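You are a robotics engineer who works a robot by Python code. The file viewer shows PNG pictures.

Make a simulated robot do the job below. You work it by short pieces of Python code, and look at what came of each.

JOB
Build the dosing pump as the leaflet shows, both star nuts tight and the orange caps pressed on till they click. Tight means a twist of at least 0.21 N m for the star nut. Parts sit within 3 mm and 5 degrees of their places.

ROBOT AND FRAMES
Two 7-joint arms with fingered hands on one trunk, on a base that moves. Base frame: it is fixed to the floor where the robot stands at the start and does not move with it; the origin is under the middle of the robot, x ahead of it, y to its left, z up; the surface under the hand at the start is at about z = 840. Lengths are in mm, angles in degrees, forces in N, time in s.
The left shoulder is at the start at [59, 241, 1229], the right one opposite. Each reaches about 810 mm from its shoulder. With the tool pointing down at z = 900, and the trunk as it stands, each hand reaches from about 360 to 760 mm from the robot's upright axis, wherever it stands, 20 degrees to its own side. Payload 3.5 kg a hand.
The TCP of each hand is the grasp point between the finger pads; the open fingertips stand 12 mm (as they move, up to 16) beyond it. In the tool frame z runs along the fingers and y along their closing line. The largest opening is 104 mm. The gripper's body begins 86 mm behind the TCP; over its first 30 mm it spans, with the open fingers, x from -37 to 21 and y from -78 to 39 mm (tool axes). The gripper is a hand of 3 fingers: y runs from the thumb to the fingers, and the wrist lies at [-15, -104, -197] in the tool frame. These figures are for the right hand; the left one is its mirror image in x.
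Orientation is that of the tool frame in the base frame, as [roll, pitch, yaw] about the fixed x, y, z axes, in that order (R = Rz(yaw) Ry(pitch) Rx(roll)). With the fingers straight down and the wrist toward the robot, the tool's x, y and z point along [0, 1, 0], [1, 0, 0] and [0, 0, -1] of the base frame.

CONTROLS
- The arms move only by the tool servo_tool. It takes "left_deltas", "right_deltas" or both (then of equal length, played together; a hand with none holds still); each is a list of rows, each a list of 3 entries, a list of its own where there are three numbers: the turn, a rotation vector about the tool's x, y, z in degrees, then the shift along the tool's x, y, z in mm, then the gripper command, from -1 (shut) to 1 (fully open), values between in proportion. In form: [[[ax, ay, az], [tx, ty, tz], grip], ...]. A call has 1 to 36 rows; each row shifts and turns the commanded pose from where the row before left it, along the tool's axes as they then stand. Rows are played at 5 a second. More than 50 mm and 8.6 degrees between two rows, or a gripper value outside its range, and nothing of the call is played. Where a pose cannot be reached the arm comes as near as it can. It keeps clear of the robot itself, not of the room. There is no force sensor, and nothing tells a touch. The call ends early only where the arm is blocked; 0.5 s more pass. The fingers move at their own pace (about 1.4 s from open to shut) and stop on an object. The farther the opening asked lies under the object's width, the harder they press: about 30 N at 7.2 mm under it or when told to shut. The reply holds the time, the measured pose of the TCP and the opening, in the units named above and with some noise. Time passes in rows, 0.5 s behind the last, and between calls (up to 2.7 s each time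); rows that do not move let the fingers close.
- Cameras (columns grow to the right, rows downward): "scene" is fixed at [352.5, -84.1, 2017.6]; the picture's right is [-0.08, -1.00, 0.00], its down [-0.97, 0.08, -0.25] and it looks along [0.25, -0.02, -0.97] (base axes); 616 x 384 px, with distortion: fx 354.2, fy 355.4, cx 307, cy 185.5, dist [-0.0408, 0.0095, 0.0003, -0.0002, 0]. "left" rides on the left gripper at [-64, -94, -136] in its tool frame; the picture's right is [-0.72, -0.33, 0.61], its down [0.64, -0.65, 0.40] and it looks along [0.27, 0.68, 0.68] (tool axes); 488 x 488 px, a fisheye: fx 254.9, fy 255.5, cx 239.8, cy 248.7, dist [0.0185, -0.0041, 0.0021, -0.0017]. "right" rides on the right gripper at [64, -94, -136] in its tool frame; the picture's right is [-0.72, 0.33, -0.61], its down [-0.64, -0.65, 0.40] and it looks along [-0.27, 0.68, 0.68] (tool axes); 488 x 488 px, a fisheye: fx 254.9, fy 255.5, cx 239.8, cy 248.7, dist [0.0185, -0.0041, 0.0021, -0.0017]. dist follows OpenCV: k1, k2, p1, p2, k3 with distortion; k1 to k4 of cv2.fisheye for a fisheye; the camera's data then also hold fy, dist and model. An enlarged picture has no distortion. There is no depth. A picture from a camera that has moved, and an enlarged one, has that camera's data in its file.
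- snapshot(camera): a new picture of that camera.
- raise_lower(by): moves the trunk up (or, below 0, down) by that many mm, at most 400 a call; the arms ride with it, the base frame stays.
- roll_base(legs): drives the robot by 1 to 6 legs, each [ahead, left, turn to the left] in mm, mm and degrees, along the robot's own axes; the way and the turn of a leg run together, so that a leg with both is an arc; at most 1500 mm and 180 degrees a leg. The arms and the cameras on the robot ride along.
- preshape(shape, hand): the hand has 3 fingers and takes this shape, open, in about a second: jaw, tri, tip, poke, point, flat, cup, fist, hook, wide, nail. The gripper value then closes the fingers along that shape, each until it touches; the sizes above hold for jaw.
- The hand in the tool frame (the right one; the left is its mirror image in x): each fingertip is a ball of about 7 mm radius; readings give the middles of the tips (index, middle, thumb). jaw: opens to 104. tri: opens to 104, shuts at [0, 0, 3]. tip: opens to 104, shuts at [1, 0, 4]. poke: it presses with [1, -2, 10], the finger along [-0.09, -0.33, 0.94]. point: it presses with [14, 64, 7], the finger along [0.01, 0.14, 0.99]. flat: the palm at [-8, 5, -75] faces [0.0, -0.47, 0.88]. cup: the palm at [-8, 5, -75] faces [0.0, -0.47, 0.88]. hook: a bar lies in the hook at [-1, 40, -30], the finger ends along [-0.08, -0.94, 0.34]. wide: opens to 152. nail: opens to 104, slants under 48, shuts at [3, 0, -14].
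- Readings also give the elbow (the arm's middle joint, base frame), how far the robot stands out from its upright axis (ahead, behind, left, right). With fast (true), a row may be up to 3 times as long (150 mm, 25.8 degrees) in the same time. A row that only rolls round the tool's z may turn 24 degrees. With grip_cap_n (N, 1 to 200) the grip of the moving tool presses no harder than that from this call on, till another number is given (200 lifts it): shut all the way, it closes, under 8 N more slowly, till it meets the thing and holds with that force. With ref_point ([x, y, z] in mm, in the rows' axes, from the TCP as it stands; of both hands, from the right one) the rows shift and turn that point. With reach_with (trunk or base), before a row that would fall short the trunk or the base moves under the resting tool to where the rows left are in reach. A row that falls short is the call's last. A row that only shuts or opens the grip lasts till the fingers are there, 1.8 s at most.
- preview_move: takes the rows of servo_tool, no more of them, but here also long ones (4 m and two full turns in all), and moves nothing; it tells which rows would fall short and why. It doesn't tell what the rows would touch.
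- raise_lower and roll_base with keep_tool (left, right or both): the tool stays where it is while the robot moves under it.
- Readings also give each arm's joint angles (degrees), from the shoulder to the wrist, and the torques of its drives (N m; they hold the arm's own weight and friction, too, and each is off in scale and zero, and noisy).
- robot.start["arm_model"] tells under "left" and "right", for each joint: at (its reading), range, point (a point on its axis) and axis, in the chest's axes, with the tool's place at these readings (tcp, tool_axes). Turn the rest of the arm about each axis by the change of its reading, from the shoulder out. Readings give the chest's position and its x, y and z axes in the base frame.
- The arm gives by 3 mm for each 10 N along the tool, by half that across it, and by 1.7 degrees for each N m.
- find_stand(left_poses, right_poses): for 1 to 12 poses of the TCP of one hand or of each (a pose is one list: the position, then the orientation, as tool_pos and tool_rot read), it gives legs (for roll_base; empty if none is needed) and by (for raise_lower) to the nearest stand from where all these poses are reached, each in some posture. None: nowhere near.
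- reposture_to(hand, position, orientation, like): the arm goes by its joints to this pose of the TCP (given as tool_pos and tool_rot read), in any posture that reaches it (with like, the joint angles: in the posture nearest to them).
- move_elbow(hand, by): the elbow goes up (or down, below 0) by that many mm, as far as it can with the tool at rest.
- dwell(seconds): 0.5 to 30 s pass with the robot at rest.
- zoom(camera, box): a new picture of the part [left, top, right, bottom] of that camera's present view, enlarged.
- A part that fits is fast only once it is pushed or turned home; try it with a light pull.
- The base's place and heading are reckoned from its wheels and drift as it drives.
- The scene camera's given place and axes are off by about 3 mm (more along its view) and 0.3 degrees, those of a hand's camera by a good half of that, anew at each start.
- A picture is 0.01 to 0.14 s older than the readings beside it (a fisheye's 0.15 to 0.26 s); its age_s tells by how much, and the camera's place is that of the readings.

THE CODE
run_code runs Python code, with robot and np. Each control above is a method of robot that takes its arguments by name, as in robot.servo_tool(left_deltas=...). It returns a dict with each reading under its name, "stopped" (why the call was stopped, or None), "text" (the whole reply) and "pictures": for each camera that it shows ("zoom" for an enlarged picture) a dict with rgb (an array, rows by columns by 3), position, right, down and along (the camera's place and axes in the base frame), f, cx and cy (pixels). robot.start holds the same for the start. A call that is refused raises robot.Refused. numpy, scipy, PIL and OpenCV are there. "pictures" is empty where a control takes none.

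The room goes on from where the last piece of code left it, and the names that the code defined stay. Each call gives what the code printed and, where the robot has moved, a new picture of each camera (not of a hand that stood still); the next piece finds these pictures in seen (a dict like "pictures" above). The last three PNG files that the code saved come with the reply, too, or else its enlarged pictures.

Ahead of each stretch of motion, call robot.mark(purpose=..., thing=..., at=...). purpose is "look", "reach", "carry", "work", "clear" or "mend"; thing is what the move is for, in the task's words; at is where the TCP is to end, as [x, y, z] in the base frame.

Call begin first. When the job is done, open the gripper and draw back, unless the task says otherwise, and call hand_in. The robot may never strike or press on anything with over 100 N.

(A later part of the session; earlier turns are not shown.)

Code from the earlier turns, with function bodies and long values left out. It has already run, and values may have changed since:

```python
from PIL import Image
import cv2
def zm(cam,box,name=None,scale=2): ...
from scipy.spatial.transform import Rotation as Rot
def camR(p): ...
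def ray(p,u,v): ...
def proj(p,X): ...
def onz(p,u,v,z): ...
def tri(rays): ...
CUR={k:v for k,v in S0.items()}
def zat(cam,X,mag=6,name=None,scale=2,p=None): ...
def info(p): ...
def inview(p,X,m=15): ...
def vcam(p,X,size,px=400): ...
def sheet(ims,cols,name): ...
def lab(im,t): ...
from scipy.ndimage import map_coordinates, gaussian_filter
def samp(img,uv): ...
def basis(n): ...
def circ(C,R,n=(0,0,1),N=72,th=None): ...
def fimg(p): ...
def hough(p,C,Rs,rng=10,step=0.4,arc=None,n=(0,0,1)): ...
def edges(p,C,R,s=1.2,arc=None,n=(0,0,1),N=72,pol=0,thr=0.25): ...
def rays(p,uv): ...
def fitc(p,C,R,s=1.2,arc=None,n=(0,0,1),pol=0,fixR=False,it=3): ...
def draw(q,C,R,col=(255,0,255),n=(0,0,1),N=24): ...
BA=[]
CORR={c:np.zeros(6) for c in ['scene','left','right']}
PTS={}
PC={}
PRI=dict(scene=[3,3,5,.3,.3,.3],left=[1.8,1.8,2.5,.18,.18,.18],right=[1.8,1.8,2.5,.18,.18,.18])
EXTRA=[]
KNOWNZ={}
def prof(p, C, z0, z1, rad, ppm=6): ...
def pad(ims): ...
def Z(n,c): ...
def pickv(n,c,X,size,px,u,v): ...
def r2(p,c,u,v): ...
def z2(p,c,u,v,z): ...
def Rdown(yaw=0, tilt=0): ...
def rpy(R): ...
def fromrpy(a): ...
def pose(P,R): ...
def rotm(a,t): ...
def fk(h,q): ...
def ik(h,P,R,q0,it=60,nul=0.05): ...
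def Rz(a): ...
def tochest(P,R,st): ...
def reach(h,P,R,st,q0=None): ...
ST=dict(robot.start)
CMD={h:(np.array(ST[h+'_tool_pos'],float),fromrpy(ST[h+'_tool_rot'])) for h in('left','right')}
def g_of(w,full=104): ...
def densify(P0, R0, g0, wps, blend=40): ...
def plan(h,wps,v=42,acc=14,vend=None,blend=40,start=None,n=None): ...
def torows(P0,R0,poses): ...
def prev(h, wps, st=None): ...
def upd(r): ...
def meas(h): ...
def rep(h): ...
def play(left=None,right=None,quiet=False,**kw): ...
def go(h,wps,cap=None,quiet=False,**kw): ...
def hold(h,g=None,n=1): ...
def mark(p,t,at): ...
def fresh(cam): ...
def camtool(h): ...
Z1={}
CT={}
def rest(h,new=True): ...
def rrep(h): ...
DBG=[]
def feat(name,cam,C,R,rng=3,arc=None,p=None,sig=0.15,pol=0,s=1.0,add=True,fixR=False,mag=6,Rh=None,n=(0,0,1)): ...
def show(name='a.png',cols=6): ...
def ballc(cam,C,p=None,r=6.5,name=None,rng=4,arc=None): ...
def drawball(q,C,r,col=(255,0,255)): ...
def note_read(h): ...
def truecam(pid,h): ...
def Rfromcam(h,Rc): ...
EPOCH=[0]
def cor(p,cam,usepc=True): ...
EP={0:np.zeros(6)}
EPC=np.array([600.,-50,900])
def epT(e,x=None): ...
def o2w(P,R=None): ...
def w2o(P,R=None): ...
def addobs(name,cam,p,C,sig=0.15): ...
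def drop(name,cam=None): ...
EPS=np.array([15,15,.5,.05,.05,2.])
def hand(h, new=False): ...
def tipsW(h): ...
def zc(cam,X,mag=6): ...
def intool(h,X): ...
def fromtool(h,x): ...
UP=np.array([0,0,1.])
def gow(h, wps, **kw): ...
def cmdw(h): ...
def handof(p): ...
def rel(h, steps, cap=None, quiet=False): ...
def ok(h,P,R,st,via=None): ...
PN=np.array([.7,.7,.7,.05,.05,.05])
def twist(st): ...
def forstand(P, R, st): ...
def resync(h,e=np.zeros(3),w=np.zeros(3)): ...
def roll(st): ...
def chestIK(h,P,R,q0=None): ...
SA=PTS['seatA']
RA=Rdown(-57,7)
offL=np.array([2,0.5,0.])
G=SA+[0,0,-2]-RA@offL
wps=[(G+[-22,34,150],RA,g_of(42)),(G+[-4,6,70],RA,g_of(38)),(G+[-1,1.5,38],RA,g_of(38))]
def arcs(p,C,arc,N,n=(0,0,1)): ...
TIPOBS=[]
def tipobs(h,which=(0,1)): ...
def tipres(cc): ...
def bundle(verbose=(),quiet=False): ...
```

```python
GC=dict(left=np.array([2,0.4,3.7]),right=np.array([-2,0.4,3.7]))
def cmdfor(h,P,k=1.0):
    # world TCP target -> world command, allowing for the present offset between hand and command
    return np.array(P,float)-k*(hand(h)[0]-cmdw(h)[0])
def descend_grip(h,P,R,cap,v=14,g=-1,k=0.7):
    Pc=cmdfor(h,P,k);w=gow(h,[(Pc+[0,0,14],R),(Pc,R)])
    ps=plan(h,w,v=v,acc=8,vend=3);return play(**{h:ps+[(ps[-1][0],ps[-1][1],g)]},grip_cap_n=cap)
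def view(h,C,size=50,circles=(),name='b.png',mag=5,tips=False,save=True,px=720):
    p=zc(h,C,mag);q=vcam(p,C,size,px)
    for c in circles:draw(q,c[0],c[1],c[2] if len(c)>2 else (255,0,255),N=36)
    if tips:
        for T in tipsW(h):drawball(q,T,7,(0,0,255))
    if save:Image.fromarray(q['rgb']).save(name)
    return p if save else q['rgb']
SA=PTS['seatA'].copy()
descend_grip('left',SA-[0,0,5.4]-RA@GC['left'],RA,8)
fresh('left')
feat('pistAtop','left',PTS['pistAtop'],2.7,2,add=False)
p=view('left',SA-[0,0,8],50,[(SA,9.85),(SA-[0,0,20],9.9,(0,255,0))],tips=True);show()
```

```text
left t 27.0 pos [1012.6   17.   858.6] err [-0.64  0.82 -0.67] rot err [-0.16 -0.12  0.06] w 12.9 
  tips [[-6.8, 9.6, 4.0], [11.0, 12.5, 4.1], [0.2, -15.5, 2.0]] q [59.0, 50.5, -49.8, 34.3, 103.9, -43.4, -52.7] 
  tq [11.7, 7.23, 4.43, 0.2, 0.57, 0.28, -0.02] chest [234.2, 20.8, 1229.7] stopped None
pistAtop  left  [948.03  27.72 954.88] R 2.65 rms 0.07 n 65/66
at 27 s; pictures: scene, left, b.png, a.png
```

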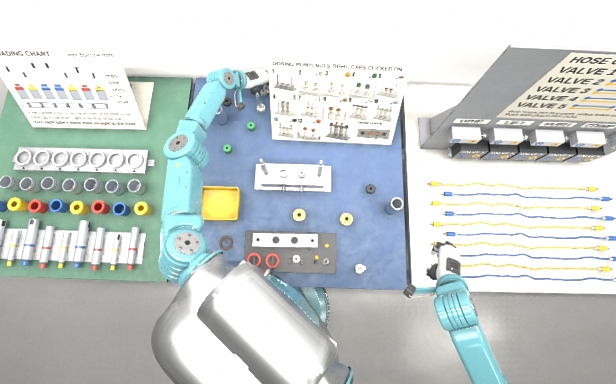

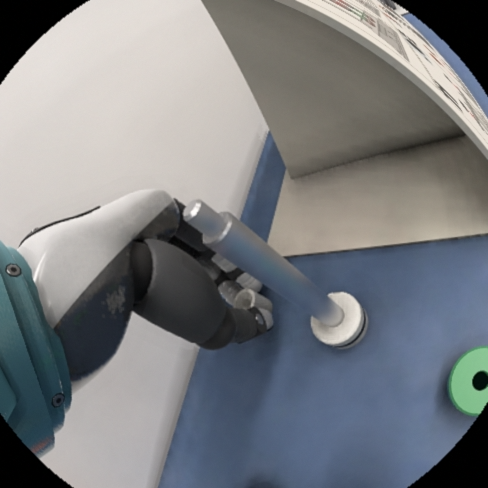

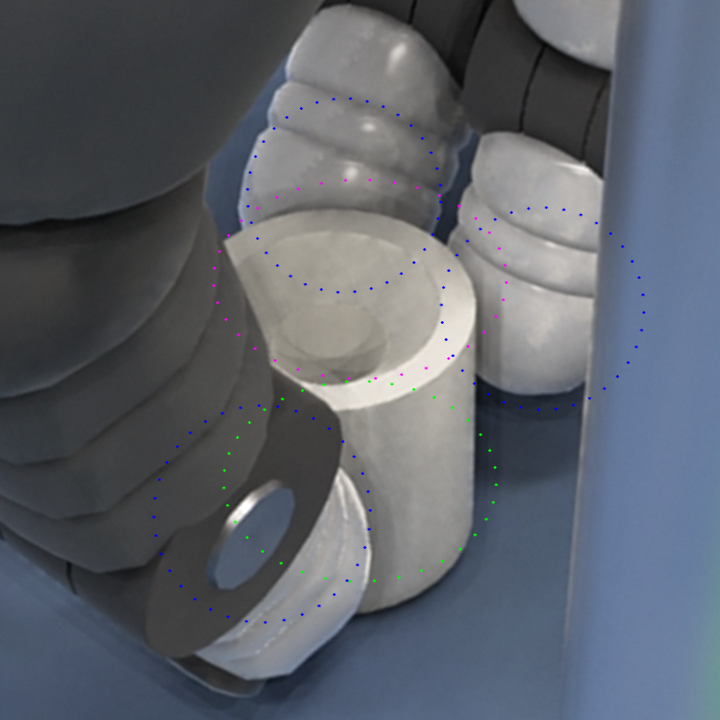

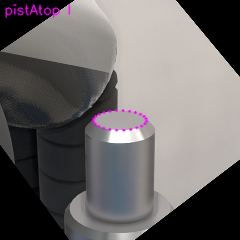

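```python
feat('pistAtop','left',PTS['pistAtop'],2.7,2);feat('cageA','left',PTS['cageA'],3.8,2)
bundle(['seatA'],True)
SA=PTS['seatA'].copy()
p=zc('left',SA-[0,0,8],6)
ft=feat('top','left',SA,9.85,4,p=p,arc=(0,200),add=False)
fb=feat('bot','left',ft['C']-[0,0,20],9.85,1,p=p,arc=(12,85),add=False,fixR=True)
HELD=dict(left=dict(top=intool('left',ft['C']),bot=intool('left',fb['C']),R=hand('left')[1]));print(HELD)
show()
C1=(100,-20,-20)
for st in [C1,(95,-15,-22)]:
  print(st,reach('left',[880,65,860],Rdown(-15),st+(0,)),reach('right',[686,-40,915],Rdown(-6),st+(0,)),sep='\n')
  for n,P,y in[('ball1',[409,-127,852],y) for y in(0,20,40,60)]+[('ball2',[445,-163,852],y) for y in(0,30)]:
    print('  ',n,y,ok('right',P,Rdown(y),st,via=[([480,-250,1050],Rdown(y))]))
```

```text
pistAtop  left  [948.03  27.73 954.88] R 2.65 rms 0.05 n 64/66
cageA     left  [878.17  64.16 864.13] R 3.85 rms 0.11 n 63/72
epoch [-2.12 -4.04 -0.27  0.01 -0.01 -0.34]
seatA [1013.84   10.73  860.83] [1.12 0.75 1.11] [0.04 0.04 0.08 0.14]
last pose corr [-0.52  0.03  0.37  0.   -0.01  0.02]
top       left  [1013.25   13.58  860.83] R 9.67 rms 0.07 n 39/40
bot       left  [1013.04   13.52  840.83] R 9.85 rms 0.02 n 14/14
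{'left': {'top': array([ 3.16, -1.38, -2.49]), 'bot': array([ 2.98, -4.02, 17.34]), 'R': array([[ 0.84,  0.54,  0.07],
       [ 0.55, -0.83, -0.11],
       [-0.  ,  0.13, -0.99]])}}
(100, -20, -20)
(array([ 70.92,  21.82, -54.18,  26.98,  52.08, -43.33,   8.05]), np.float64(1.6962393441882973e-13), np.float64(24.978242278909626))
(array([  83.73,  -23.  ,  -98.56,   38.99, -127.66,   58.01, -117.12]), np.float64(12.212249409820933), np.float64(0.0))
   ball1 0 ok
   ball1 20 (row 2: the arm would meet the robot's body; short by 5.0 mm and 0.0 d
   ball1 40 ok
   ball1 60 (row 1: joint 7 at its end (1 is at the shoulder); short by 44.0 mm an
   ball2 0 ok
   ball2 30 ok
(95, -15, -22)
(array([ 69.85,  24.73, -53.84,  29.63,  51.59, -43.96,   9.89]), np.float64(7.164031685914399e-14), np.float64(27.630078624441186))
(array([  82.57,  -23.  ,  -96.87,   32.19, -127.33,   56.06, -122.24]), np.float64(64.51712522403812), np.float64(0.0))
   ball1 0 ok
   ball1 20 ok
   ball1 40 ok
   ball1 60 (row 1: joint 7 at its end (1 is at the shoulder); short by 44.0 mm an
   ball2 0 ok
   ball2 30 ok
at 27 s; pictures: scene, a.png
```

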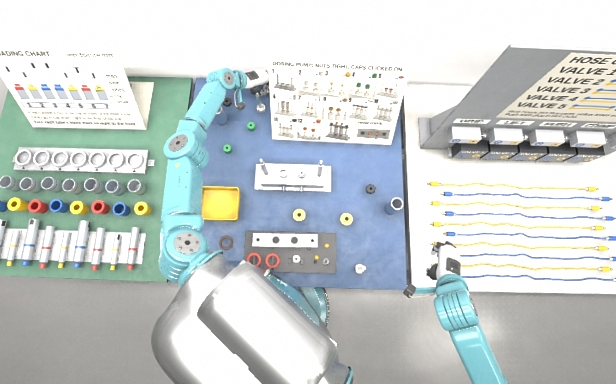

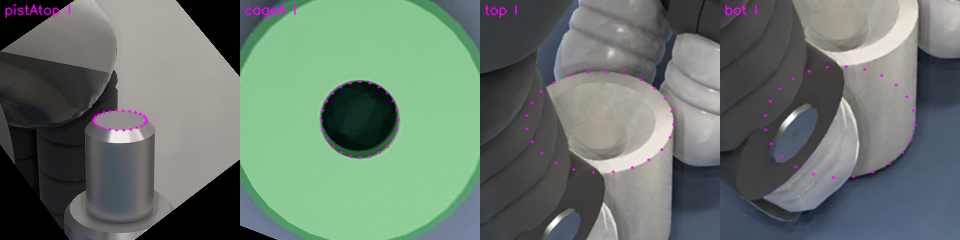

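```python
qL=[70,25,-54,30,52,-44,10];qR=[77,10,-73,53,-142,65,-126]
for st in [(100,-20,-20),(100,10,-20),(110,10,-15),(100,20,-17),(85,10,-22),(115,20,-12)]:
    s=st+(0,);f=lambda o:'%d/e%d'%(o[2],o[0][3]) if o[1]<1 else 'X%d'%o[1]
    print(st,'cageA',[f(reach('left',[880,65,862],Rdown(y),s,qL)) for y in(-5,-20)],'Ls2',[f(reach('left',[679,-100,925],Rdown(y),s,qL)) for y in(-6,-25)],'Rs1',[f(reach('right',[686,-41,918],Rdown(y),s,qR)) for y in(-6,12)],'Rs2',f(reach('right',[679,-100,918],Rdown(0),s,qR)),
      'ball1',(Rz(-st[2])@[409-st[0],-127-st[1],0])[:2],[ok('right',[409,-127,852],Rdown(y),st,via=[([480,-250,1050],Rdown(y))])[:30] for y in(0,20,40)])
```

```text
(100, -20, -20) cageA ['29/e31', '21/e23'] Ls2 ['26/e93', '38/e95'] Rs1 ['X7', '4/e44'] Rs2 14/e57 ball1 [326.96   5.14] ['ok', '(row 2: the arm would meet the', 'ok']
(100, 10, -20) cageA ['20/e22', 'X1'] Ls2 ['26/e87', '38/e90'] Rs1 ['5/e47', '10/e50'] Rs2 19/e61 ball1 [337.22 -23.05] ['ok', 'ok', 'ok']
(110, 10, -15) cageA ['X9', 'X23'] Ls2 ['28/e83', '39/e86'] Rs1 ['16/e62', '21/e64'] Rs2 29/e73 ball1 [324.27 -54.94] ['(row 2: joint 4 at its end (1 ', '(row 2: joint 4 at its end (1 ', 'ok']
(100, 20, -17) cageA ['X1043', 'X1304'] Ls2 ['28/e81', '39/e84'] Rs1 ['13/e56', '17/e58'] Rs2 26/e67 ball1 [338.48 -50.23] ['ok', 'ok', 'ok']
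(85, 10, -22) cageA ['X4', 'X16'] Ls2 ['28/e86', '39/e89'] Rs1 ['X37', '1/e33'] Rs2 12/e49 ball1 [351.73  -5.65] ['ok', 'ok', 'ok']
(115, 20, -12) cageA ['X1200', 'X645'] Ls2 ['28/e77', '34/e81'] Rs1 ['23/e70', '28/e72'] Rs2 29/e80 ball1 [318.14 -82.66] ['(row 2: joint 4 at its end (1 ', '(row 2: joint 4 at its end (1 ', '(row 2: joint 4 at its end (1 ']
at 27 s; pictures: scene
```

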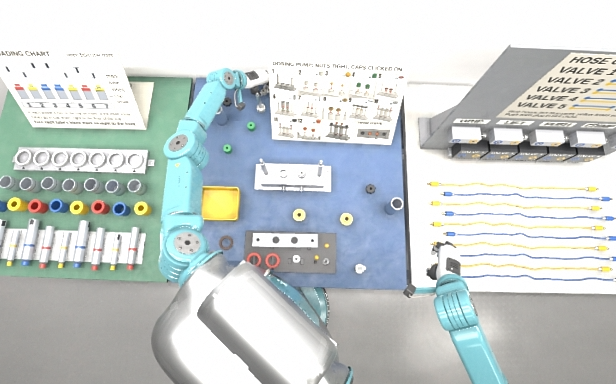

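```python
def prevp(h,poses):
    out=[]
    sub=poses[::max(1,int(np.ceil(len(poses)/34)))]+[poses[-1]]
    return robot.preview_move(**{h+'_deltas':torows(*CMD[h],sub)})['text'].split('\n')[0]
def carryR(h,yaw):
    # the tool orientation that keeps the held part as it stood, turned to this yaw
    R=HELD[h]['R'];y0=np.degrees(np.arctan2(R[1,1],R[0,1]));return Rz(yaw-y0)@R
P0,R0=cmdw('left')
for yaw in(-28,-22,-15):
    Rp=Rdown(yaw,7);T=PTS['sock1']+[0,0,10]-Rp@HELD['left']['bot']
    wps=[(P0+[-2,4,70],R0),(P0+[-25,45,190],R0),([800,40,1100],Rdown(-40,7)),([T[0]+10,T[1]+3,1085],Rp),(T+UP*50,Rp),(T,Rp)]
    ps=plan('left',gow('left',wps),vend=5)
    print(yaw,prevp('left',ps+[(ps[-1][0]-UP*18,ps[-1][1],-1)]),chestIK('left',T,Rp)[0])
```

```text
-28 left hand would fall short: row 14, 15, 16, 17 (row 14: joint 4 at its end (1 is at the shoulder); short by 20.0 mm and 2.0 degrees; another posture of the arm reaches the last pose; with reach_with the robot looks for a place from which the rows are in reach) [ 38.6   64.32 -56.22 141.24  16.68 -89.86  83.64]
-22 left hand would fall short: row 14, 15, 16 (row 14: joint 4 at its end (1 is at the shoulder); short by 20.0 mm and 2.0 degrees; another posture of the arm reaches the last pose; with reach_with the robot looks for a place from which the rows are in reach) [ 40.38  61.05 -57.75 140.66  15.71 -96.76  87.82]
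-15 left hand would fall short: row 15, 16 (row 15: joint 4 at its end (1 is at the shoulder); short by 10.0 mm and 1.0 degrees; another posture of the arm reaches the last pose; with reach_with the robot looks for a place from which the rows are in reach) [  42.9    57.47  -59.93  139.48   15.29 -104.23   93.  ]
at 27 s; pictures: scene
```

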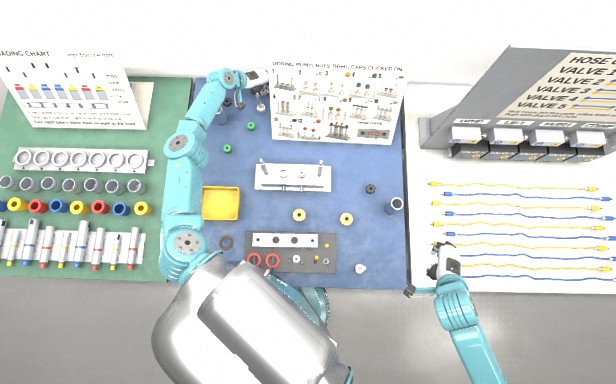

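```python
def roll(st,keep=None):
    leg=twist(st);b0=np.array(ST['robot x, y, heading']);er={h:(meas(h)[0]-CMD[h][0],np.degrees(Rot.from_matrix(meas(h)[1]@CMD[h][1].T).as_rotvec())) for h in CMD}
    r=robot.roll_base(legs=[leg],**({'keep_tool':keep} if keep else {}));upd(r);b1=np.array(ST['robot x, y, heading']);Rb=Rz(b1[2]-b0[2])
    for h in CMD:
        if keep in(h,'both'):resync(h)
        else:resync(h,Rb@er[h][0],Rb@er[h][1])
    e=max(EP)+1;EP[e]=EP[EPOCH[0]].copy();EPOCH[0]=e
    print('leg',np.round(leg,1),'->',b1,r['stopped'],ST['time'])
    return r
Rp=Rdown(-18,7);T=PTS['sock1']+[0,0,10]-Rp@HELD['left']['bot']
wps=[(P0+[-2,4,70],R0),(P0+[-25,45,190],R0),([770,20,1090],Rdown(-28,7))]
ps=plan('left',gow('left',wps));print(prevp('left',ps))
mark('carry','second white valve seat',T-UP*15)
play(left=ps)
C1=(105,5,-20)
r=roll(C1,'left');print(r['text'][:1500])
```

```text
every row is in reach
left t 30.2 pos [ 770.    27.4 1091.9] err [-1.72  2.32  1.67] rot err [-0.27 -0.32 -0.24] w 10.4 
  tips [[-6.3, 8.9, 4.5], [11.0, 12.5, 4.1], [-0.5, -15.0, 2.8]] q [67.1, 91.0, -49.7, 137.9, 58.5, -77.5, 66.3] 
  tq [5.42, 4.79, 5.99, -2.28, -0.52, 0.15, 0.04] chest [234.2, 20.8, 1229.5] stopped None
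leg [-64.4 -87.7  24.7] -> [111.3   9.4 -19.8] None 34.3
time: 34.3
left_tool_pos: [774.3, 27.8, 1090.6]
left_tool_rot: [173.0, 0.2, 62.3]
left_width: 10.4
left_shape: jaw
left_fingertips: [[-6.3, 8.9, 4.5], [11.0, 12.5, 4.1], [-0.5, -15.0, 2.8]]
left_joint angles: [80.5, 44.6, -58.3, 93.4, 54.5, -74.0, 34.6]
left_joint torques: [13.75, 2.99, 7.0, -0.08, -0.12, 0.55, -0.01]
left_elbow: [525.5, 322.8, 1180.2]
right_tool_pos: [448.8, -346.4, 1090.1]
right_tool_rot: [179.9, -0.1, 85.1]
right_width: 32.3
right_shape: jaw
right_fingertips: [[6.4, 23.4, 4.0], [-10.9, 23.1, 3.7], [-0.2, -24.1, 3.0]]
right_joint angles: [79.0, 62.3, -57.0, 132.1, -113.2, 84.8, -129.8]
right_joint torques: [9.11, 1.28, 5.62, -0.28, -0.53, -0.43, 0.15]
right_elbow: [149.0, -532.6, 1195.3]
trunk travel left (down, up): [-325.0, 429.0]
robot x, y, heading: [111.3, 9.4, -19.8]
stands out: [671.0, 240.0, 511.0, 566.0]
chest position: [147.9, -4.8, 1230.2]
chest axes: [[0.9364, -0.3337, -0.1089], [0.3357, 0.942, -0.0001], [0.1026, -0.0364, 0.9941]]
at 34 s; pictures: scene, right, left
```

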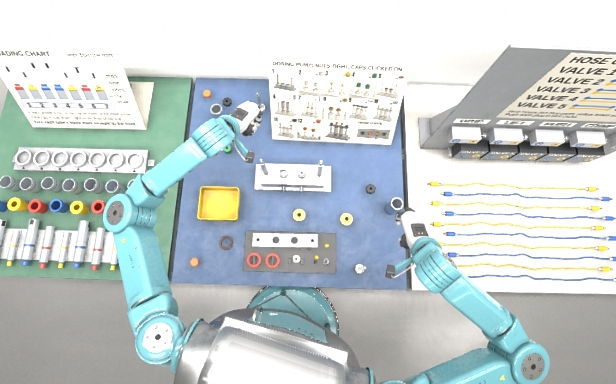

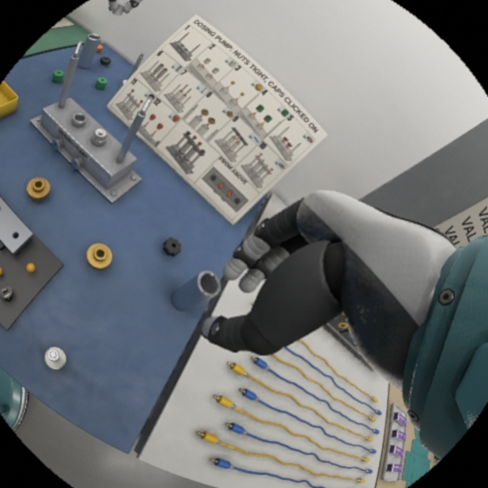

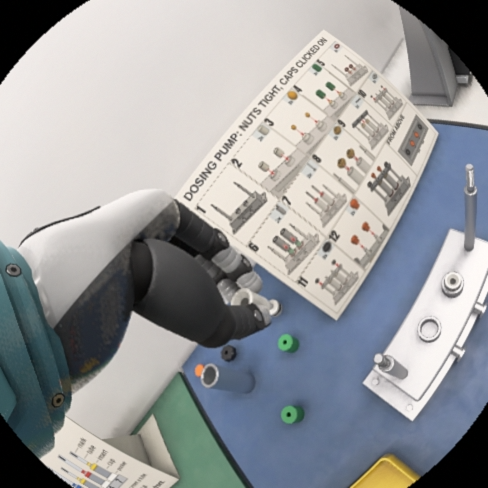

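```python
CAT=dict(cageA=(3.8,None),cageB=(3.8,None),nutA=(4.1,None),nutB=(4.1,None),sock1=(11.15,None),glandA=(6.95,None),glandB=(20.1,(-100,100)),pistBtop=(2.75,None),pistAtop=(2.75,None),barrelA=(19.7,None),bridgeR=(5.2,None),bridgeL=(5.2,None),stud1top=(3.0,None),stud2top=(3.0,None),seat2=(9.85,None),seat1=(9.85,None),barrelB=(19.7,None),wash1=(11.2,None),capB=(13.1,None),capA=(13.1,None))
def loc(cam,names,rng=3,sig=0.15):
    for n in names:
        try:
            if n[:4]=='ball':ballc(cam,PTS[n],name=n,r=6.4,rng=rng)
            else:feat(n,cam,PTS[n],CAT[n][0],rng,arc=CAT[n][1],sig=0.35 if n[:4] in('barr','stud') else sig)
        except Exception as e:print(n,'failed',repr(e)[:60])
for c in('left','right','scene'):fresh(c)
loc('left',['sock1','cageA','cageB','nutA'],8);loc('right',['nutB','glandB','pistBtop','ball2','glandA','sock1'],8)
PTS['seat2']=PTS['sock2']+[0,0,8];PTS['barrelB']=np.array([549,-390,934.])
loc('left',['seat2'],8);loc('right',['seat2'],8);loc('scene',['seat2'],3);loc('scene',['barrelB'],8);loc('right',['barrelB'],10)
bundle(['sock1','sock2','seat2','barrelB','ball1','ball2'],True)
show(cols=8)
P,R=hand('left');ax=R@(HELD['left']['top']-HELD['left']['bot']);ax/=np.linalg.norm(ax)
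p=zc('left',fromtool('left',HELD['left']['top'])-[0,0,8],6)
ft=feat('top','left',fromtool('left',HELD['left']['top']),9.8,1.5,p=p,arc=(0,200),add=False,n=ax)
fb=feat('bot','left',fromtool('left',HELD['left']['bot']),9.85,1.5,p=p,arc=(12,85),add=False,fixR=True,n=ax)
print(intool('left',ft['C']),intool('left',fb['C']));show('b.png')
```

```text
sock1     left  [686.28 -43.23 903.2 ] R 11.10 rms 0.04 n 72/72
cageA     left  [880.78  60.47 864.22] R 3.81 rms 0.06 n 72/72
cageB     left  [803.41 146.75 864.14] R 3.80 rms 0.07 n 72/72
nutA      left  [983.56 143.48 860.82] R 4.13 rms 0.08 n 72/72
nutB      right [ 619.46 -331.51  861.3 ] R 4.10 rms 0.06 n 72/72
glandB    right [ 524.39 -238.81  856.28] R 20.06 rms 0.06 n 40/40
pistBtop  right [ 362.22 -263.49  955.25] R 2.78 rms 0.03 n 65/72
ball2     right [ 444.42 -165.37  851.7 ] R 6.40 rms 0.08 n 72/72
glandA    right [551.14 -83.86 864.29] R 6.97 rms 0.10 n 72/72
sock1     right [686.85 -43.4  903.2 ] R 11.03 rms 0.19 n 63/67
seat2     left  [ 679.23 -102.4   911.37] R 9.82 rms 0.05 n 71/72
seat2     right [ 679.56 -102.89  911.37] R 9.88 rms 0.12 n 72/72
seat2     scene [ 678.75 -100.02  911.37] R 9.96 rms 0.13 n 45/46
barrelB   scene [ 548.93 -390.25  934.  ] R 19.09 rms 0.11 n 68/72
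barrelB   right [ 547.91 -392.32  934.  ] R 19.88 rms 0.14 n 65/71
epoch [-2.97 -1.54 -0.2  -0.02 -0.01 -0.04]
ball1 [ 408.71 -127.88  852.06] [0.9  0.63 1.06] [0.06 0.13 0.1  0.03]
ball2 [ 443.96 -163.82  852.17] [0.9  0.62 1.05] [0.03 0.04 0.05 0.02 0.04]
barrelB [ 548.95 -390.15  933.63] [1.08 0.81 1.64] [0.16 0.16]
seat2 [678.68 -99.95 911.28] [0.93 0.57 1.01] [0.02 0.01 0.03]
sock1 [685.34 -40.75 903.35] [0.94 0.56 1.01] [0.03 0.17 0.03 0.03 0.08 0.01]
sock2 [ 678.87 -100.31  903.48] [0.95 0.57 1.07] [0.02 0.03 0.01]
last pose corr [-0.55 -0.02  0.19 -0.02  0.03 -0.01]
top       left  [ 773.45   30.41 1092.69] R 10.09 rms 0.12 n 35/37
bot       left  [ 768.86   30.46 1072.73] R 9.85 rms 0.12 n 5/9
[ 4.96  0.09 -2.28] [ 2.93 -6.5  17.02]
at 34 s; pictures: a.png, b.png
```

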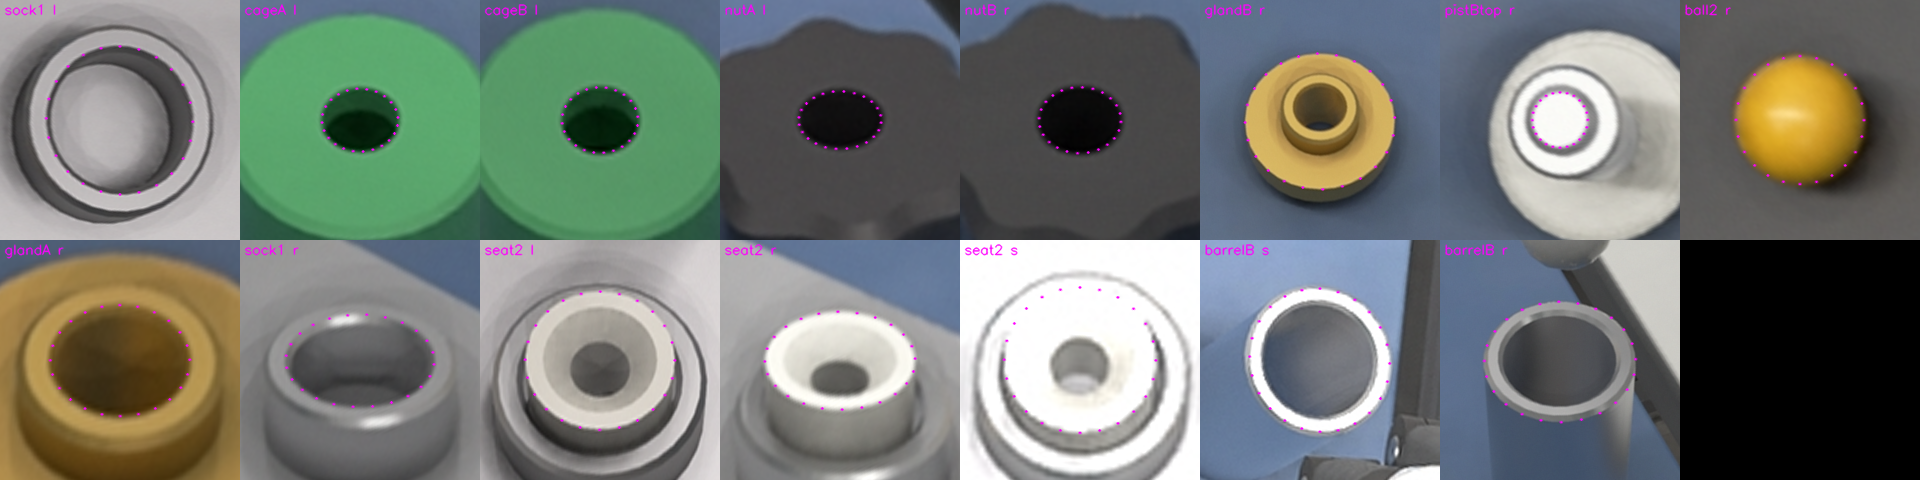

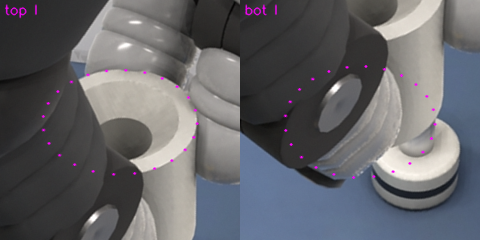

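```python
Cm=fromtool('left',[3,-2,7])
pL=zc('left',Cm,6);pR=zc('right',Cm,6);pS=zc('scene',Cm,6)
ims=[]
for p in(pL,pR,pS):
    q=vcam(p,Cm,50,560)
    draw(q,fromtool('left',HELD['left']['top']),9.85,n=ax);draw(q,fromtool('left',HELD['left']['bot']),9.85,(0,255,0),n=ax);ims.append(q['rgb'])
sheet(ims,3,'a.png')
```

```text
at 34 s; pictures: a.png
```

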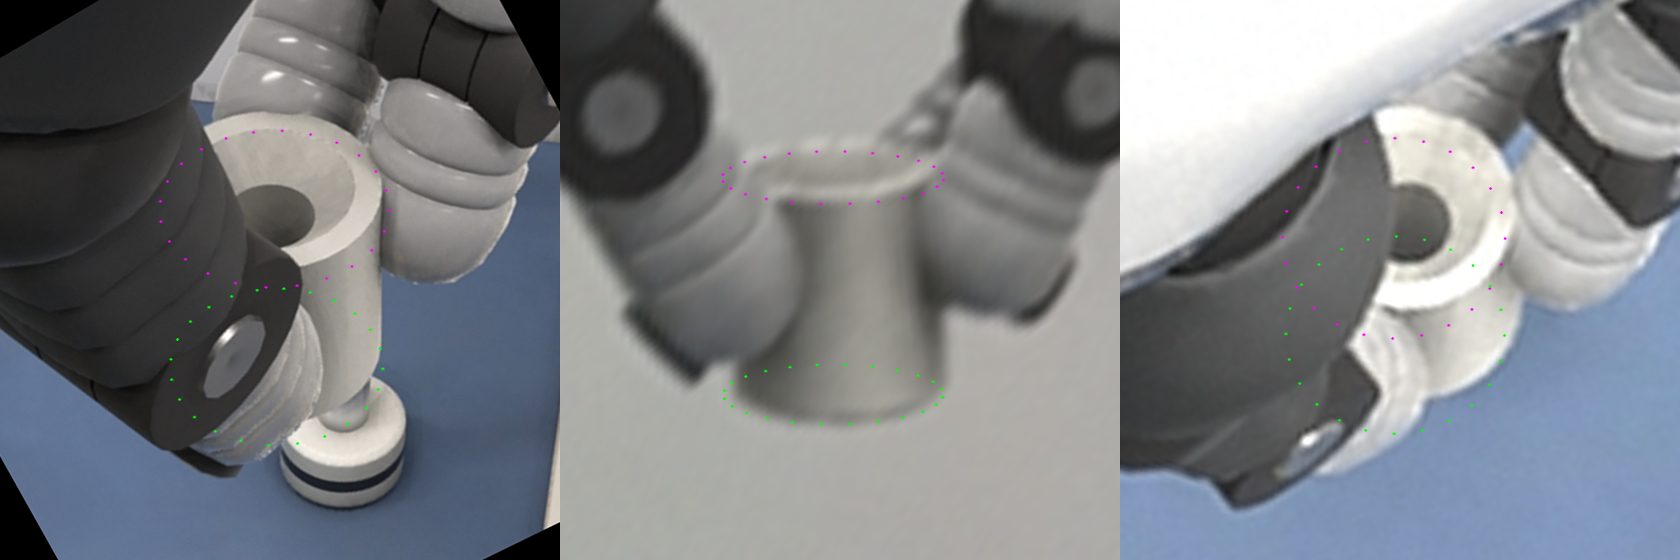

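```python
def elpts(p,C,n,el):
    e1,e2,n=basis(n);d=p['position']-C;d=d-n*(d@n);d/=np.linalg.norm(d);s=np.cross(n,d)  # d toward camera, s = picture right
    if el[0]=='c':
        _,h,R,(a,b)=el;th=np.radians(np.linspace(a,b,max(5,int(abs(b-a)/5))))
        return C-n*h+R*(np.cos(th)[:,None]*d+np.sin(th)[:,None]*s),-np.sin(th)[:,None]*d+np.cos(th)[:,None]*s
    _,h0,h1,R,side=el;hs=np.linspace(h0,h1,int(np.clip(abs(h1-h0)*1.5,6,40)))
    dv=p['position']-C;D=np.linalg.norm(dv-n*(dv@n));c=min(R/D,.9)
    return C-n*hs[:,None]+R*(side*np.sqrt(1-c*c)*s+c*d),np.tile(n,(len(hs),1))
def fitcyl(views,C,n,search=(2.0,1.0,0.6),prior=(5,8),fixz=None,name='b.png',size=50,mid=8,px=520,quiet=False):
    # views: list of (picture, elements, shift sigma); C: reference point on the axis; n: axis (up)
    C0=np.array(C,float);e1,e2,n0=basis(n);x=np.zeros(5+2*len(views))
    def un(x):
        nn=n0+np.radians(x[3])*e1+np.radians(x[4])*e2;return C0+x[:3],nn/np.linalg.norm(nn)
    def shifted(k,x):
        p=views[k][0];return p['right']*x[5+2*k]+p['down']*x[6+2*k]
    for s in search:
        C,nn=un(x);obs=[]
        for k,(p,els,sg) in enumerate(views):
            img=fimg(p);H,W=img.shape[:2]
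            for el in els:
                X,T=elpts(p,C,nn,el);X=X+shifted(k,x);uv=proj(p,X);t=proj(p,X+T*0.1)-uv;t/=np.linalg.norm(t,axis=1)[:,None];nm=np.c_[-t[:,1],t[:,0]]
                v=X-p['position'];D=np.linalg.norm(v,axis=1);w=np.cross(v/D[:,None],T);w/=np.linalg.norm(w,axis=1)[:,None]
                ppm=np.abs(((proj(p,X+w*0.1)-uv)*nm).sum(1))*10
                o=np.linspace(-s,s,41);V=samp(img,uv[:,None]+nm[:,None]*(o[None,:]*ppm[:,None])[...,None])
                g=np.linalg.norm(np.gradient(gaussian_filter(V,(0.6,1.5,0),mode='nearest'),axis=1),axis=2);kk=np.argmax(g[:,2:-2],1)+2
                E=uv+nm*(o[kk]*ppm)[:,None];okk=(kk>2)&(kk<38)&(E[:,0]>1)&(E[:,0]<W-2)&(E[:,1]>1)&(E[:,1]<H-2)
                obs.append((k,el,E,nm,ppm,okk))
        def res(x):
            C,nn=un(x);r=[]
            for k,el,E,nm,ppm,okk in obs:
                p=views[k][0];X,_=elpts(p,C,nn,el);r.append((((proj(p,X+shifted(k,x))-E)*nm).sum(1)/ppm)[okk]/0.25)
            pr=[x[:3]/prior[0],x[3:5]/prior[1]]+[x[5+2*k:7+2*k]/max(v[2],1e-3)*0.9 for k,v in enumerate(views)]
            if fixz is not None:pr.append([(C[2]-fixz[0])/fixz[1]])
            return np.concatenate(r),np.concatenate(pr)
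        for it in range(4):
            r,pr=res(x);w=1/(1+(r/(1.0 if s<1.5 else 2.5))**2)
            f=lambda y:np.concatenate([a*b for a,b in zip(res(y),(np.sqrt(w),1))]);f0=f(x)
            J=np.stack([(f(x+np.eye(len(x))[i]*1e-3)-f0)/1e-3 for i in range(len(x))],1);x=x-np.linalg.lstsq(J,f0,rcond=None)[0]
    C,nn=un(x);sd=np.sqrt(np.diag(np.linalg.inv(J.T@J)));r,_=res(x);ims=[]
    for k,(p,els,sg) in enumerate(views):
        q=vcam(p,C-nn*mid,size,px);im=q['rgb']=np.ascontiguousarray(q['rgb'])
        for el in els:
            for u,v in proj(q,elpts(p,C,nn,el)[0][::2]+shifted(k,x)):cv2.circle(im,(int(u*16),int(v*16)),14,(255,0,255),-1,cv2.LINE_AA,4)
        ims.append(im)
    if name:sheet(ims,len(ims),name)
    if not quiet:print('C',C,'tilt(x,y) deg',np.degrees(nn[:2]),'sd',sd[:5],'shifts',x[5:],'inl %d/%d'%((np.abs(r)<1.2).sum(),len(r)))
    return C,nn
Cs,ns=fitcyl([(pL,[('c',0,9.8,(15,195)),('c',20,9.7,(30,85)),('s',2,18,10,1)],0.01),(pR,[('c',0,9.8,(-20,50)),('c',0,9.8,(130,230)),('c',20,9.7,(-75,75)),('s',15,19,10,1)],0.8),(pS,[('c',0,9.8,(5,170)),('c',20,9.7,(20,80))],0.8)],fromtool('left',HELD['left']['top'])+[1.5,1.5,0.5],ax)
P,R=hand('left');print(R.T@(Cs-P),R.T@(Cs-20*ns-P),R.T@ns)
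```

```text
C [ 772.94   30.31 1093.18] tilt(x,y) deg [-0.59  1.9 ] sd [0.39 0.06 0.36 0.37 0.24] shifts [-0.    0.   -1.18  0.37  1.   -1.21] inl 147/186
[ 4.64 -0.25 -2.81] [ 4.21 -2.31 17.08] [ 0.02  0.1  -0.99]
at 34 s; pictures: b.png
```

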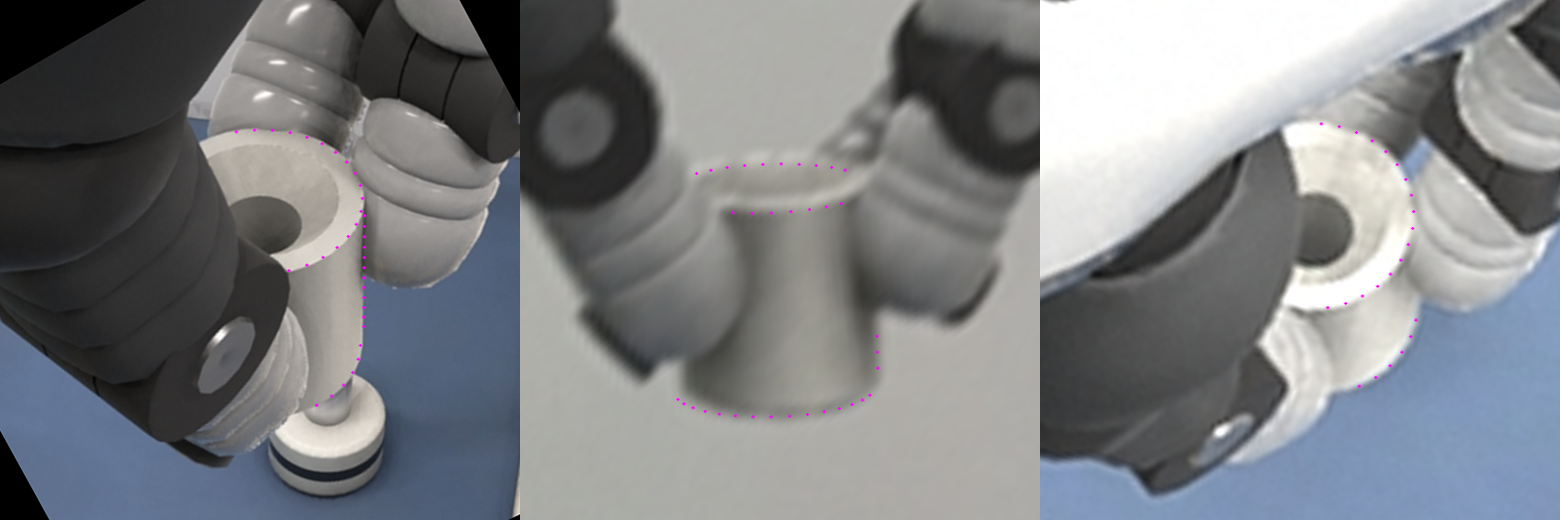

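```python
def setheld(h,C,n,L):
    P,R=hand(h);HELD[h]=dict(top=R.T@(C-P),bot=R.T@(C-L*n-P),n=R.T@n,L=L)
def upright(h,yaw,tilt=0):
    R=Rdown(yaw,tilt);n=R@HELD[h]['n'];w=np.cross(n,UP);s=np.linalg.norm(w)
    return rotm(w/s,np.arcsin(s))@R if s>1e-6 else R
def held(h):
    P,R=hand(h);H=HELD[h];return P+R@H['top'],R@H['n']
setheld('left',Cs,ns,20)
Rp=upright('left',-15,6);T=PTS['sock1']+[0,0,8]-Rp@HELD['left']['bot']
wps=[([T[0]+12,T[1]+3,1080],Rp),(T+UP*60,Rp),(T,Rp)]
ps=plan('left',gow('left',wps),vend=5);print(prevp('left',ps))
play(left=ps)
for c in('left','right'):fresh(c)
loc('left',['seat2','glandA','glandB','nutB'],3);bundle([],True)
C,n=held('left');print(C,np.degrees(n[:2]),PTS['sock1'])
sheet([view(h,PTS['sock1']+[0,0,12],60,[(C,9.8),(C-20*n,9.8,(0,255,0)),(PTS['sock1'],11.1,(255,0,0))],save=False,mag=5 if h=='left' else 6) for h in('left','right')],2,'b.png');show()
```

```text
every row is in reach
left t 36.9 pos [688.3 -44.7 930.1] err [ 0.65 -0.98  1.43] rot err [ 0.06 -0.03 -0.24] w 10.4 
  tips [[-6.3, 8.9, 4.5], [11.0, 12.5, 4.1], [-0.5, -15.1, 3.0]] q [65.7, 33.6, -71.8, 102.8, 25.3, -80.6, 69.3] 
  tq [12.6, 1.57, 6.13, 0.8, -0.51, 0.25, -0.01] chest [147.4, -4.8, 1230.0] stopped None
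seat2     left  [ 678.58 -100.18  911.28] R 9.78 rms 0.02 n 72/72
glandA    left  [549.93 -82.41 864.46] R 7.09 rms 0.05 n 72/72
numpy/_core/fromnumeric.py:3860: RuntimeWarning: Mean of empty slice.
  return _methods._mean(a, axis=axis, dtype=dtype,
numpy/_core/_methods.py:144: RuntimeWarning: invalid value encountered in scalar divide
  ret = ret.dtype.type(ret / rcount)
glandB    left  [ 526.54 -235.15  856.41] R 20.10 rms nan n 0/0
nutB      left  [ 620.28 -328.94  861.47] R 4.12 rms 0.15 n 65/72
epoch [-2.91 -1.45 -0.18 -0.02 -0.01 -0.06]
bad [('glandB', 'left', 2.25)]
last pose corr [-0.12  0.13  0.05  0.03  0.02  0.03]
[686.15 -41.6  932.78] [ 0.05 -0.02] [685.46 -40.81 903.2 ]
at 37 s; pictures: scene, left, b.png, a.png
```

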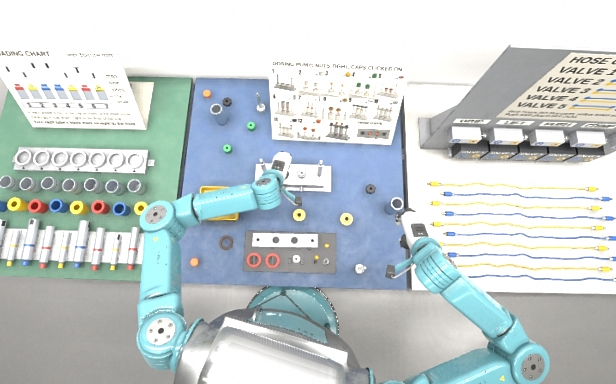

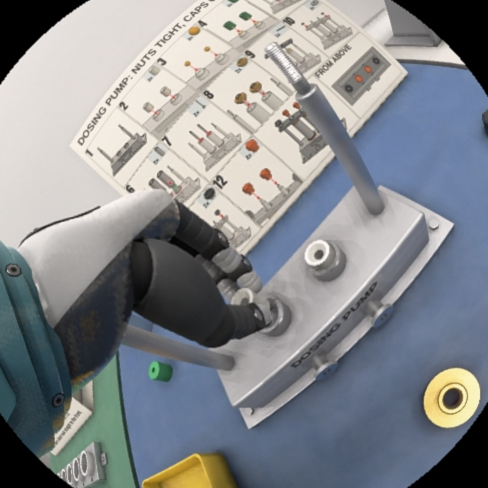

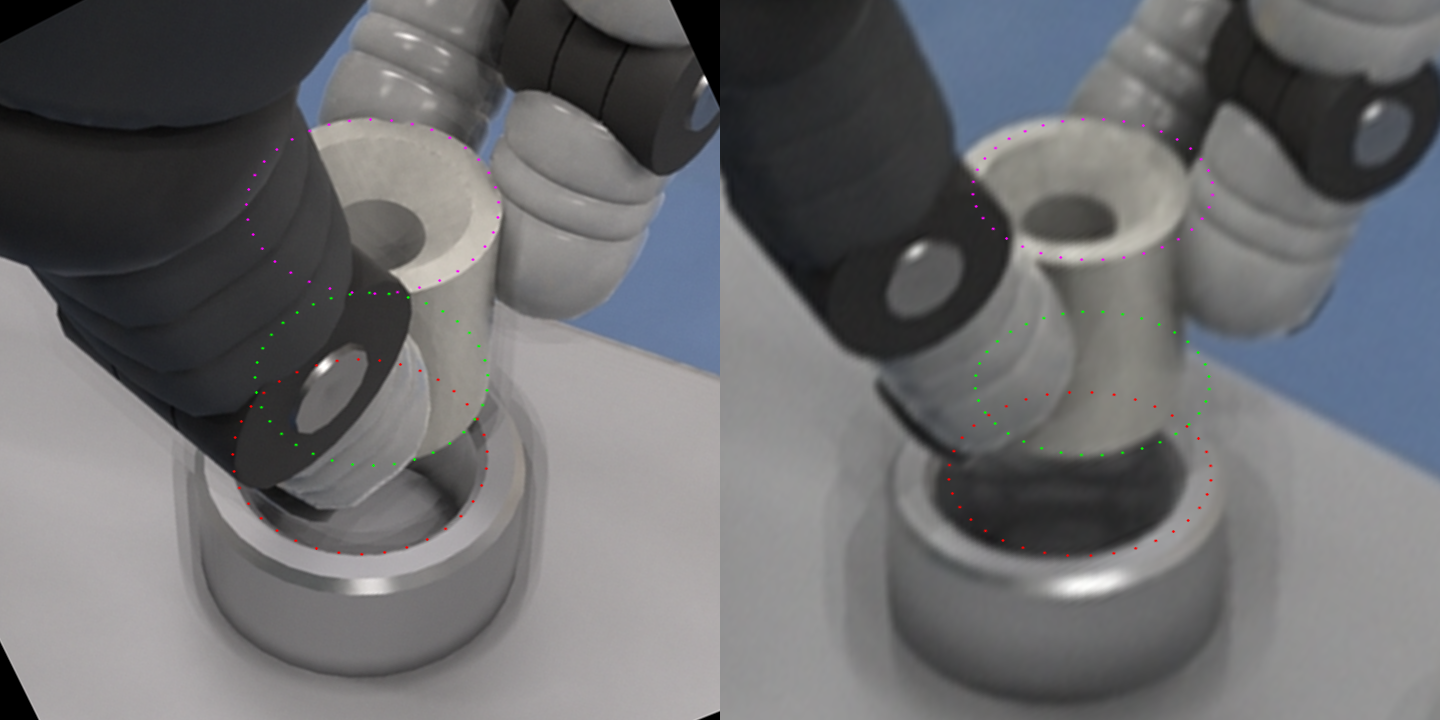

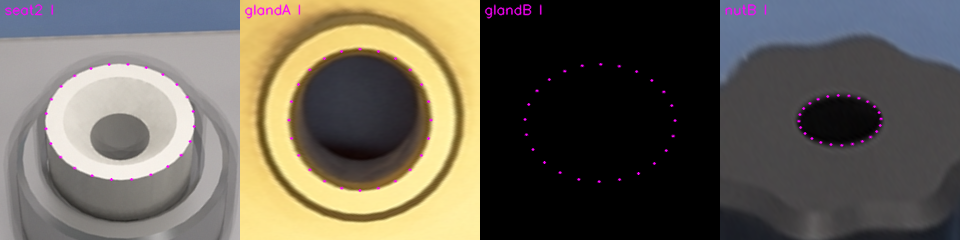

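```python
drop('glandB','left')
def loc(cam,names,rng=3,sig=0.15):
    for n in names:
        if not inview(cor(CUR[cam],cam),PTS[n],25):print(n,'not in view');continue
        try:
            if n[:4]=='ball':f=ballc(cam,PTS[n],name=n,r=6.4,rng=rng)
            else:f=feat(n,cam,PTS[n],CAT[n][0],rng,arc=CAT[n][1],sig=0.35 if n[:4] in('barr','stud') else sig)
            if f['n']<0.7*f['N'] or f['N']<15:drop(n,cam);print('   dropped')
        except Exception as e:print(n,'failed',repr(e)[:60])
d=np.array([-0.7,0.8,0])
rel('left',[d*0.8+[0,0,-3],d+[0,0,-6.5],d+[0,0,-9.5],d+[0,0,-12],d+[0,0,-13.5],d+[0,0,-14.3]])
for c in('left','right'):fresh(c)
loc('left',['seat2','glandA'],2);loc('right',['seat2','nutB','glandB'],3);bundle([],True);DBG.clear()
C,n=held('left');print(C,np.degrees(n[:2]),PTS['sock1'])
sheet([view(h,PTS['sock1']+[0,0,8],50,[(C,9.8),(PTS['sock1'],11.1,(255,0,0))],save=False,mag=5 if h=='left' else 6) for h in('left','right')],2,'b.png')
```

```text
left t 38.3 pos [687.6 -43.3 915.2] err [ 0.66 -0.39  0.83] rot err [ 0.06 -0.03 -0.24] w 10.4 
  tips [[-6.3, 8.9, 4.5], [11.0, 12.5, 4.1], [-0.5, -15.1, 3.0]] q [64.1, 33.4, -72.3, 101.8, 23.6, -78.9, 69.8] 
  tq [12.33, 2.82, 6.2, 0.83, -0.46, 0.11, -0.01] chest [147.1, -2.6, 1230.4] stopped None
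seat2     left  [679.33 -98.99 911.15] R 9.87 rms 0.02 n 72/72
glandA    left  [549.55 -80.93 864.33] R 7.14 rms 0.04 n 72/72
seat2     right [677.32 -98.79 911.15] R 9.87 rms 0.13 n 72/72
nutB      right [ 619.64 -327.37  861.34] R 4.11 rms 0.06 n 72/72
glandB    right [ 523.78 -235.68  856.17] R 20.05 rms 0.06 n 40/40
epoch [-2.66 -1.93 -0.25 -0.02 -0.01 -0.1 ]
last pose corr [ 0.71  0.07  0.14 -0.03  0.03  0.06]
[685.95 -41.46 917.  ] [-0.01  0.04] [685.4  -40.87 903.4 ]
at 38 s; pictures: scene, left, b.png
```

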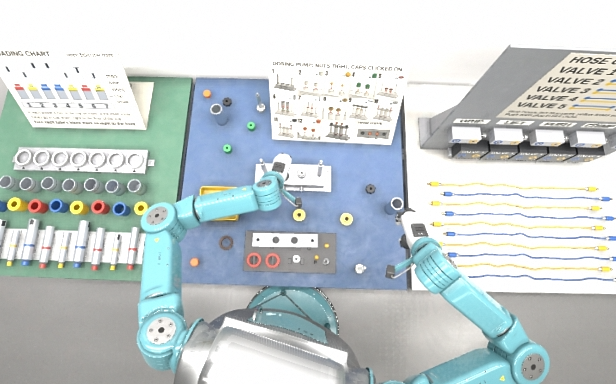

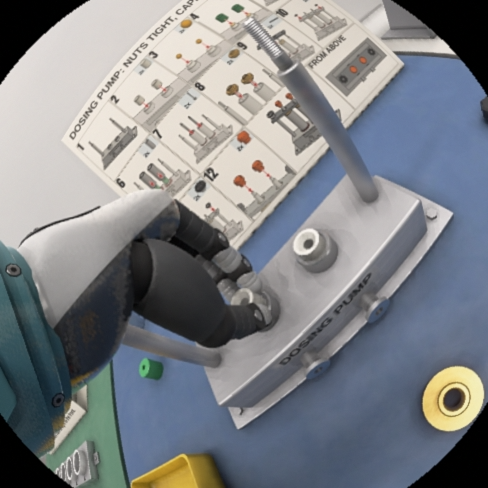

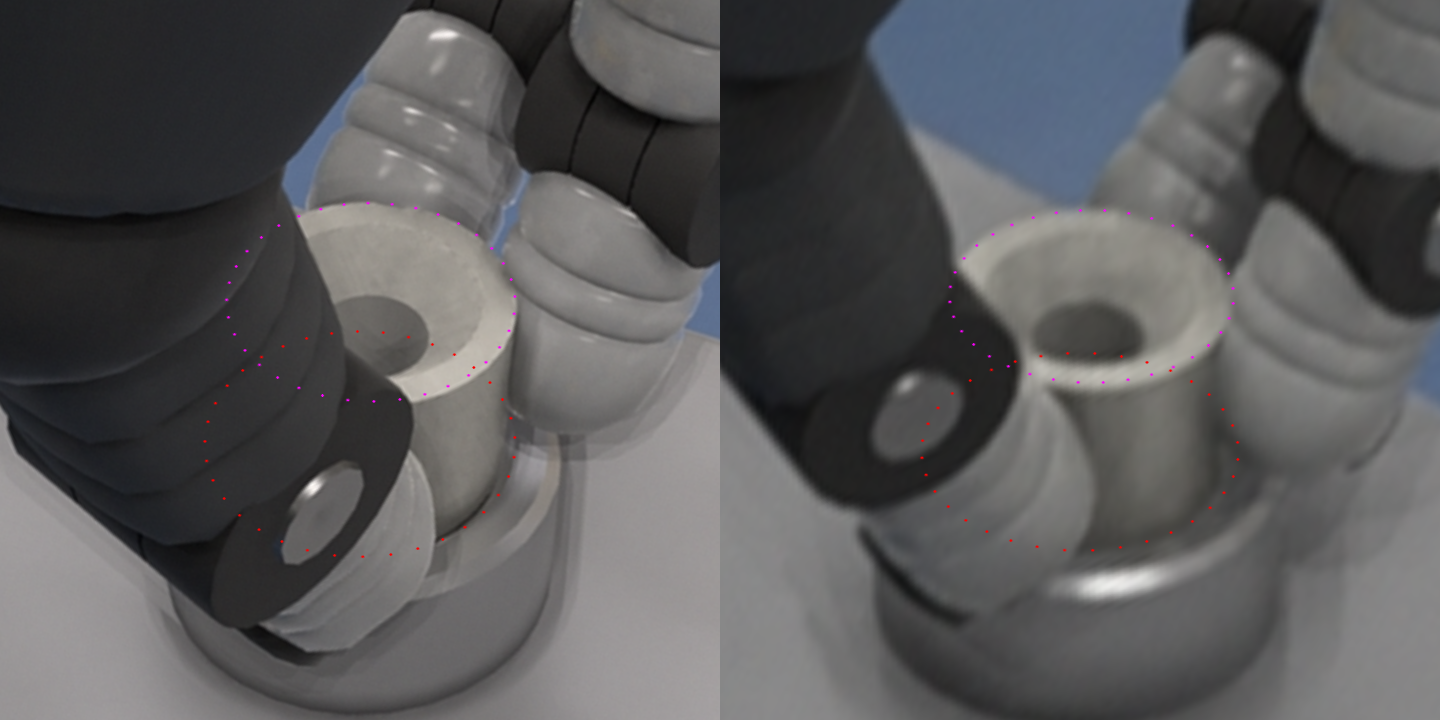

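```python
fresh('scene')
ps_=zc('scene',[400,-140,852],6);pr_=zc('right',[400,-140,852],6)
PTS['cup1']=np.array([395,-122,852.5])
feat('cup1','scene',PTS['cup1'],5.7,3,p=ps_);feat('cup1','right',PTS['cup1'],5.7,3,p=pr_);feat('cup1','right',PTS['cup1'],5.7,3,p=cor(Z1['ball1'],'right'))
bundle(['cup1','ball1','ball2'],True)
pz=cor(Z1['wash2'],'right')
Cw,nw=fitcyl([(ps_,[('c',0,11,(0,355)),('c',0,4.7,(0,355))],0.3),(pr_,[('c',0,11,(0,355))],0.3),(pz,[('c',0,11,(-80,80)),('c',3.6,11,(-80,80))],0.3)],[393,-152,855],[0.15,0.42,0.9],search=(2.5,1.5,1,0.6),size=45,mid=0)
show()
def topview(p,C,z,size=120,ppm=7):
    g=np.arange(-size/2,size/2,1/ppm);X=np.stack([C[0]-g[:,None]+0*g[None,:],C[1]-g[None,:]+0*g[:,None],np.full((len(g),len(g)),float(z))],-1)
    m=proj(p,X.reshape(-1,3)).reshape(len(g),len(g),2).astype(np.float32);im=cv2.remap(p['rgb'],m[...,0],m[...,1],cv2.INTER_CUBIC)
    for k in(0,1):
        for v in range(int(np.ceil((C[k]-size/2)/10)*10),int(C[k]+size/2),10):
            i=int((C[k]+size/2-v)*ppm)
            if k==0:cv2.line(im,(0,i),(10,i),(255,0,255),1);cv2.putText(im,str(v),(12,i+4),0,0.4,(255,0,255),1,cv2.LINE_AA)
            else:cv2.line(im,(i,0),(i,10),(255,0,255),1);cv2.putText(im,str(v),(i-14,22),0,0.4,(255,0,255),1,cv2.LINE_AA)
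    return im
Image.fromarray(topview(zc('scene',[420,-120,855],6),[420,-120],855,150,6)).save('c.png')
for y in(30,38,45,50):
    R=Rdown(y);print(y,prev('right',gow('right',[([450,-200,1000],Rdown(y-10)),([409,-128,920],R),([409,-128,856],R)]))['text'].split('\n')[0][:140])
```

```text
cup1      scene [ 395.22 -122.12  852.5 ] R 4.80 rms 0.09 n 72/72
cup1      right [ 392.   -121.25  852.5 ] R 5.70 rms nan n 0/0
cup1      right [ 398.  -125.   852.5] R 5.70 rms nan n 0/0
epoch [-3.28 -1.62 -0.26 -0.01 -0.01 -0.1 ]
ball1 [ 408.79 -127.61  852.24] [0.84 0.6  0.98] [0.06 0.13 0.1  0.04]
ball2 [ 444.01 -163.54  852.33] [0.84 0.59 0.96] [0.03 0.03 0.06 0.03 0.05]
cup1 [ 395.38 -121.92  849.41] [0.85 0.62 2.01] [0.05 3.76 0.09]
bad [('cup1', 'right', 3.76)]
last pose corr [-1.2   0.37 -1.43 -0.01 -0.07 -0.01]
C [ 393.33 -155.35  858.29] tilt(x,y) deg [19.05 22.38] sd [0.21 0.27 1.02 0.55 0.46] shifts [-0.05 -0.34 -0.04  0.25  0.    0.  ] inl 127/203
30 every row is in reach
38 every row is in reach
45 every row is in reach
50 every row is in reach
at 38 s; pictures: scene, b.png, a.png, c.png
```

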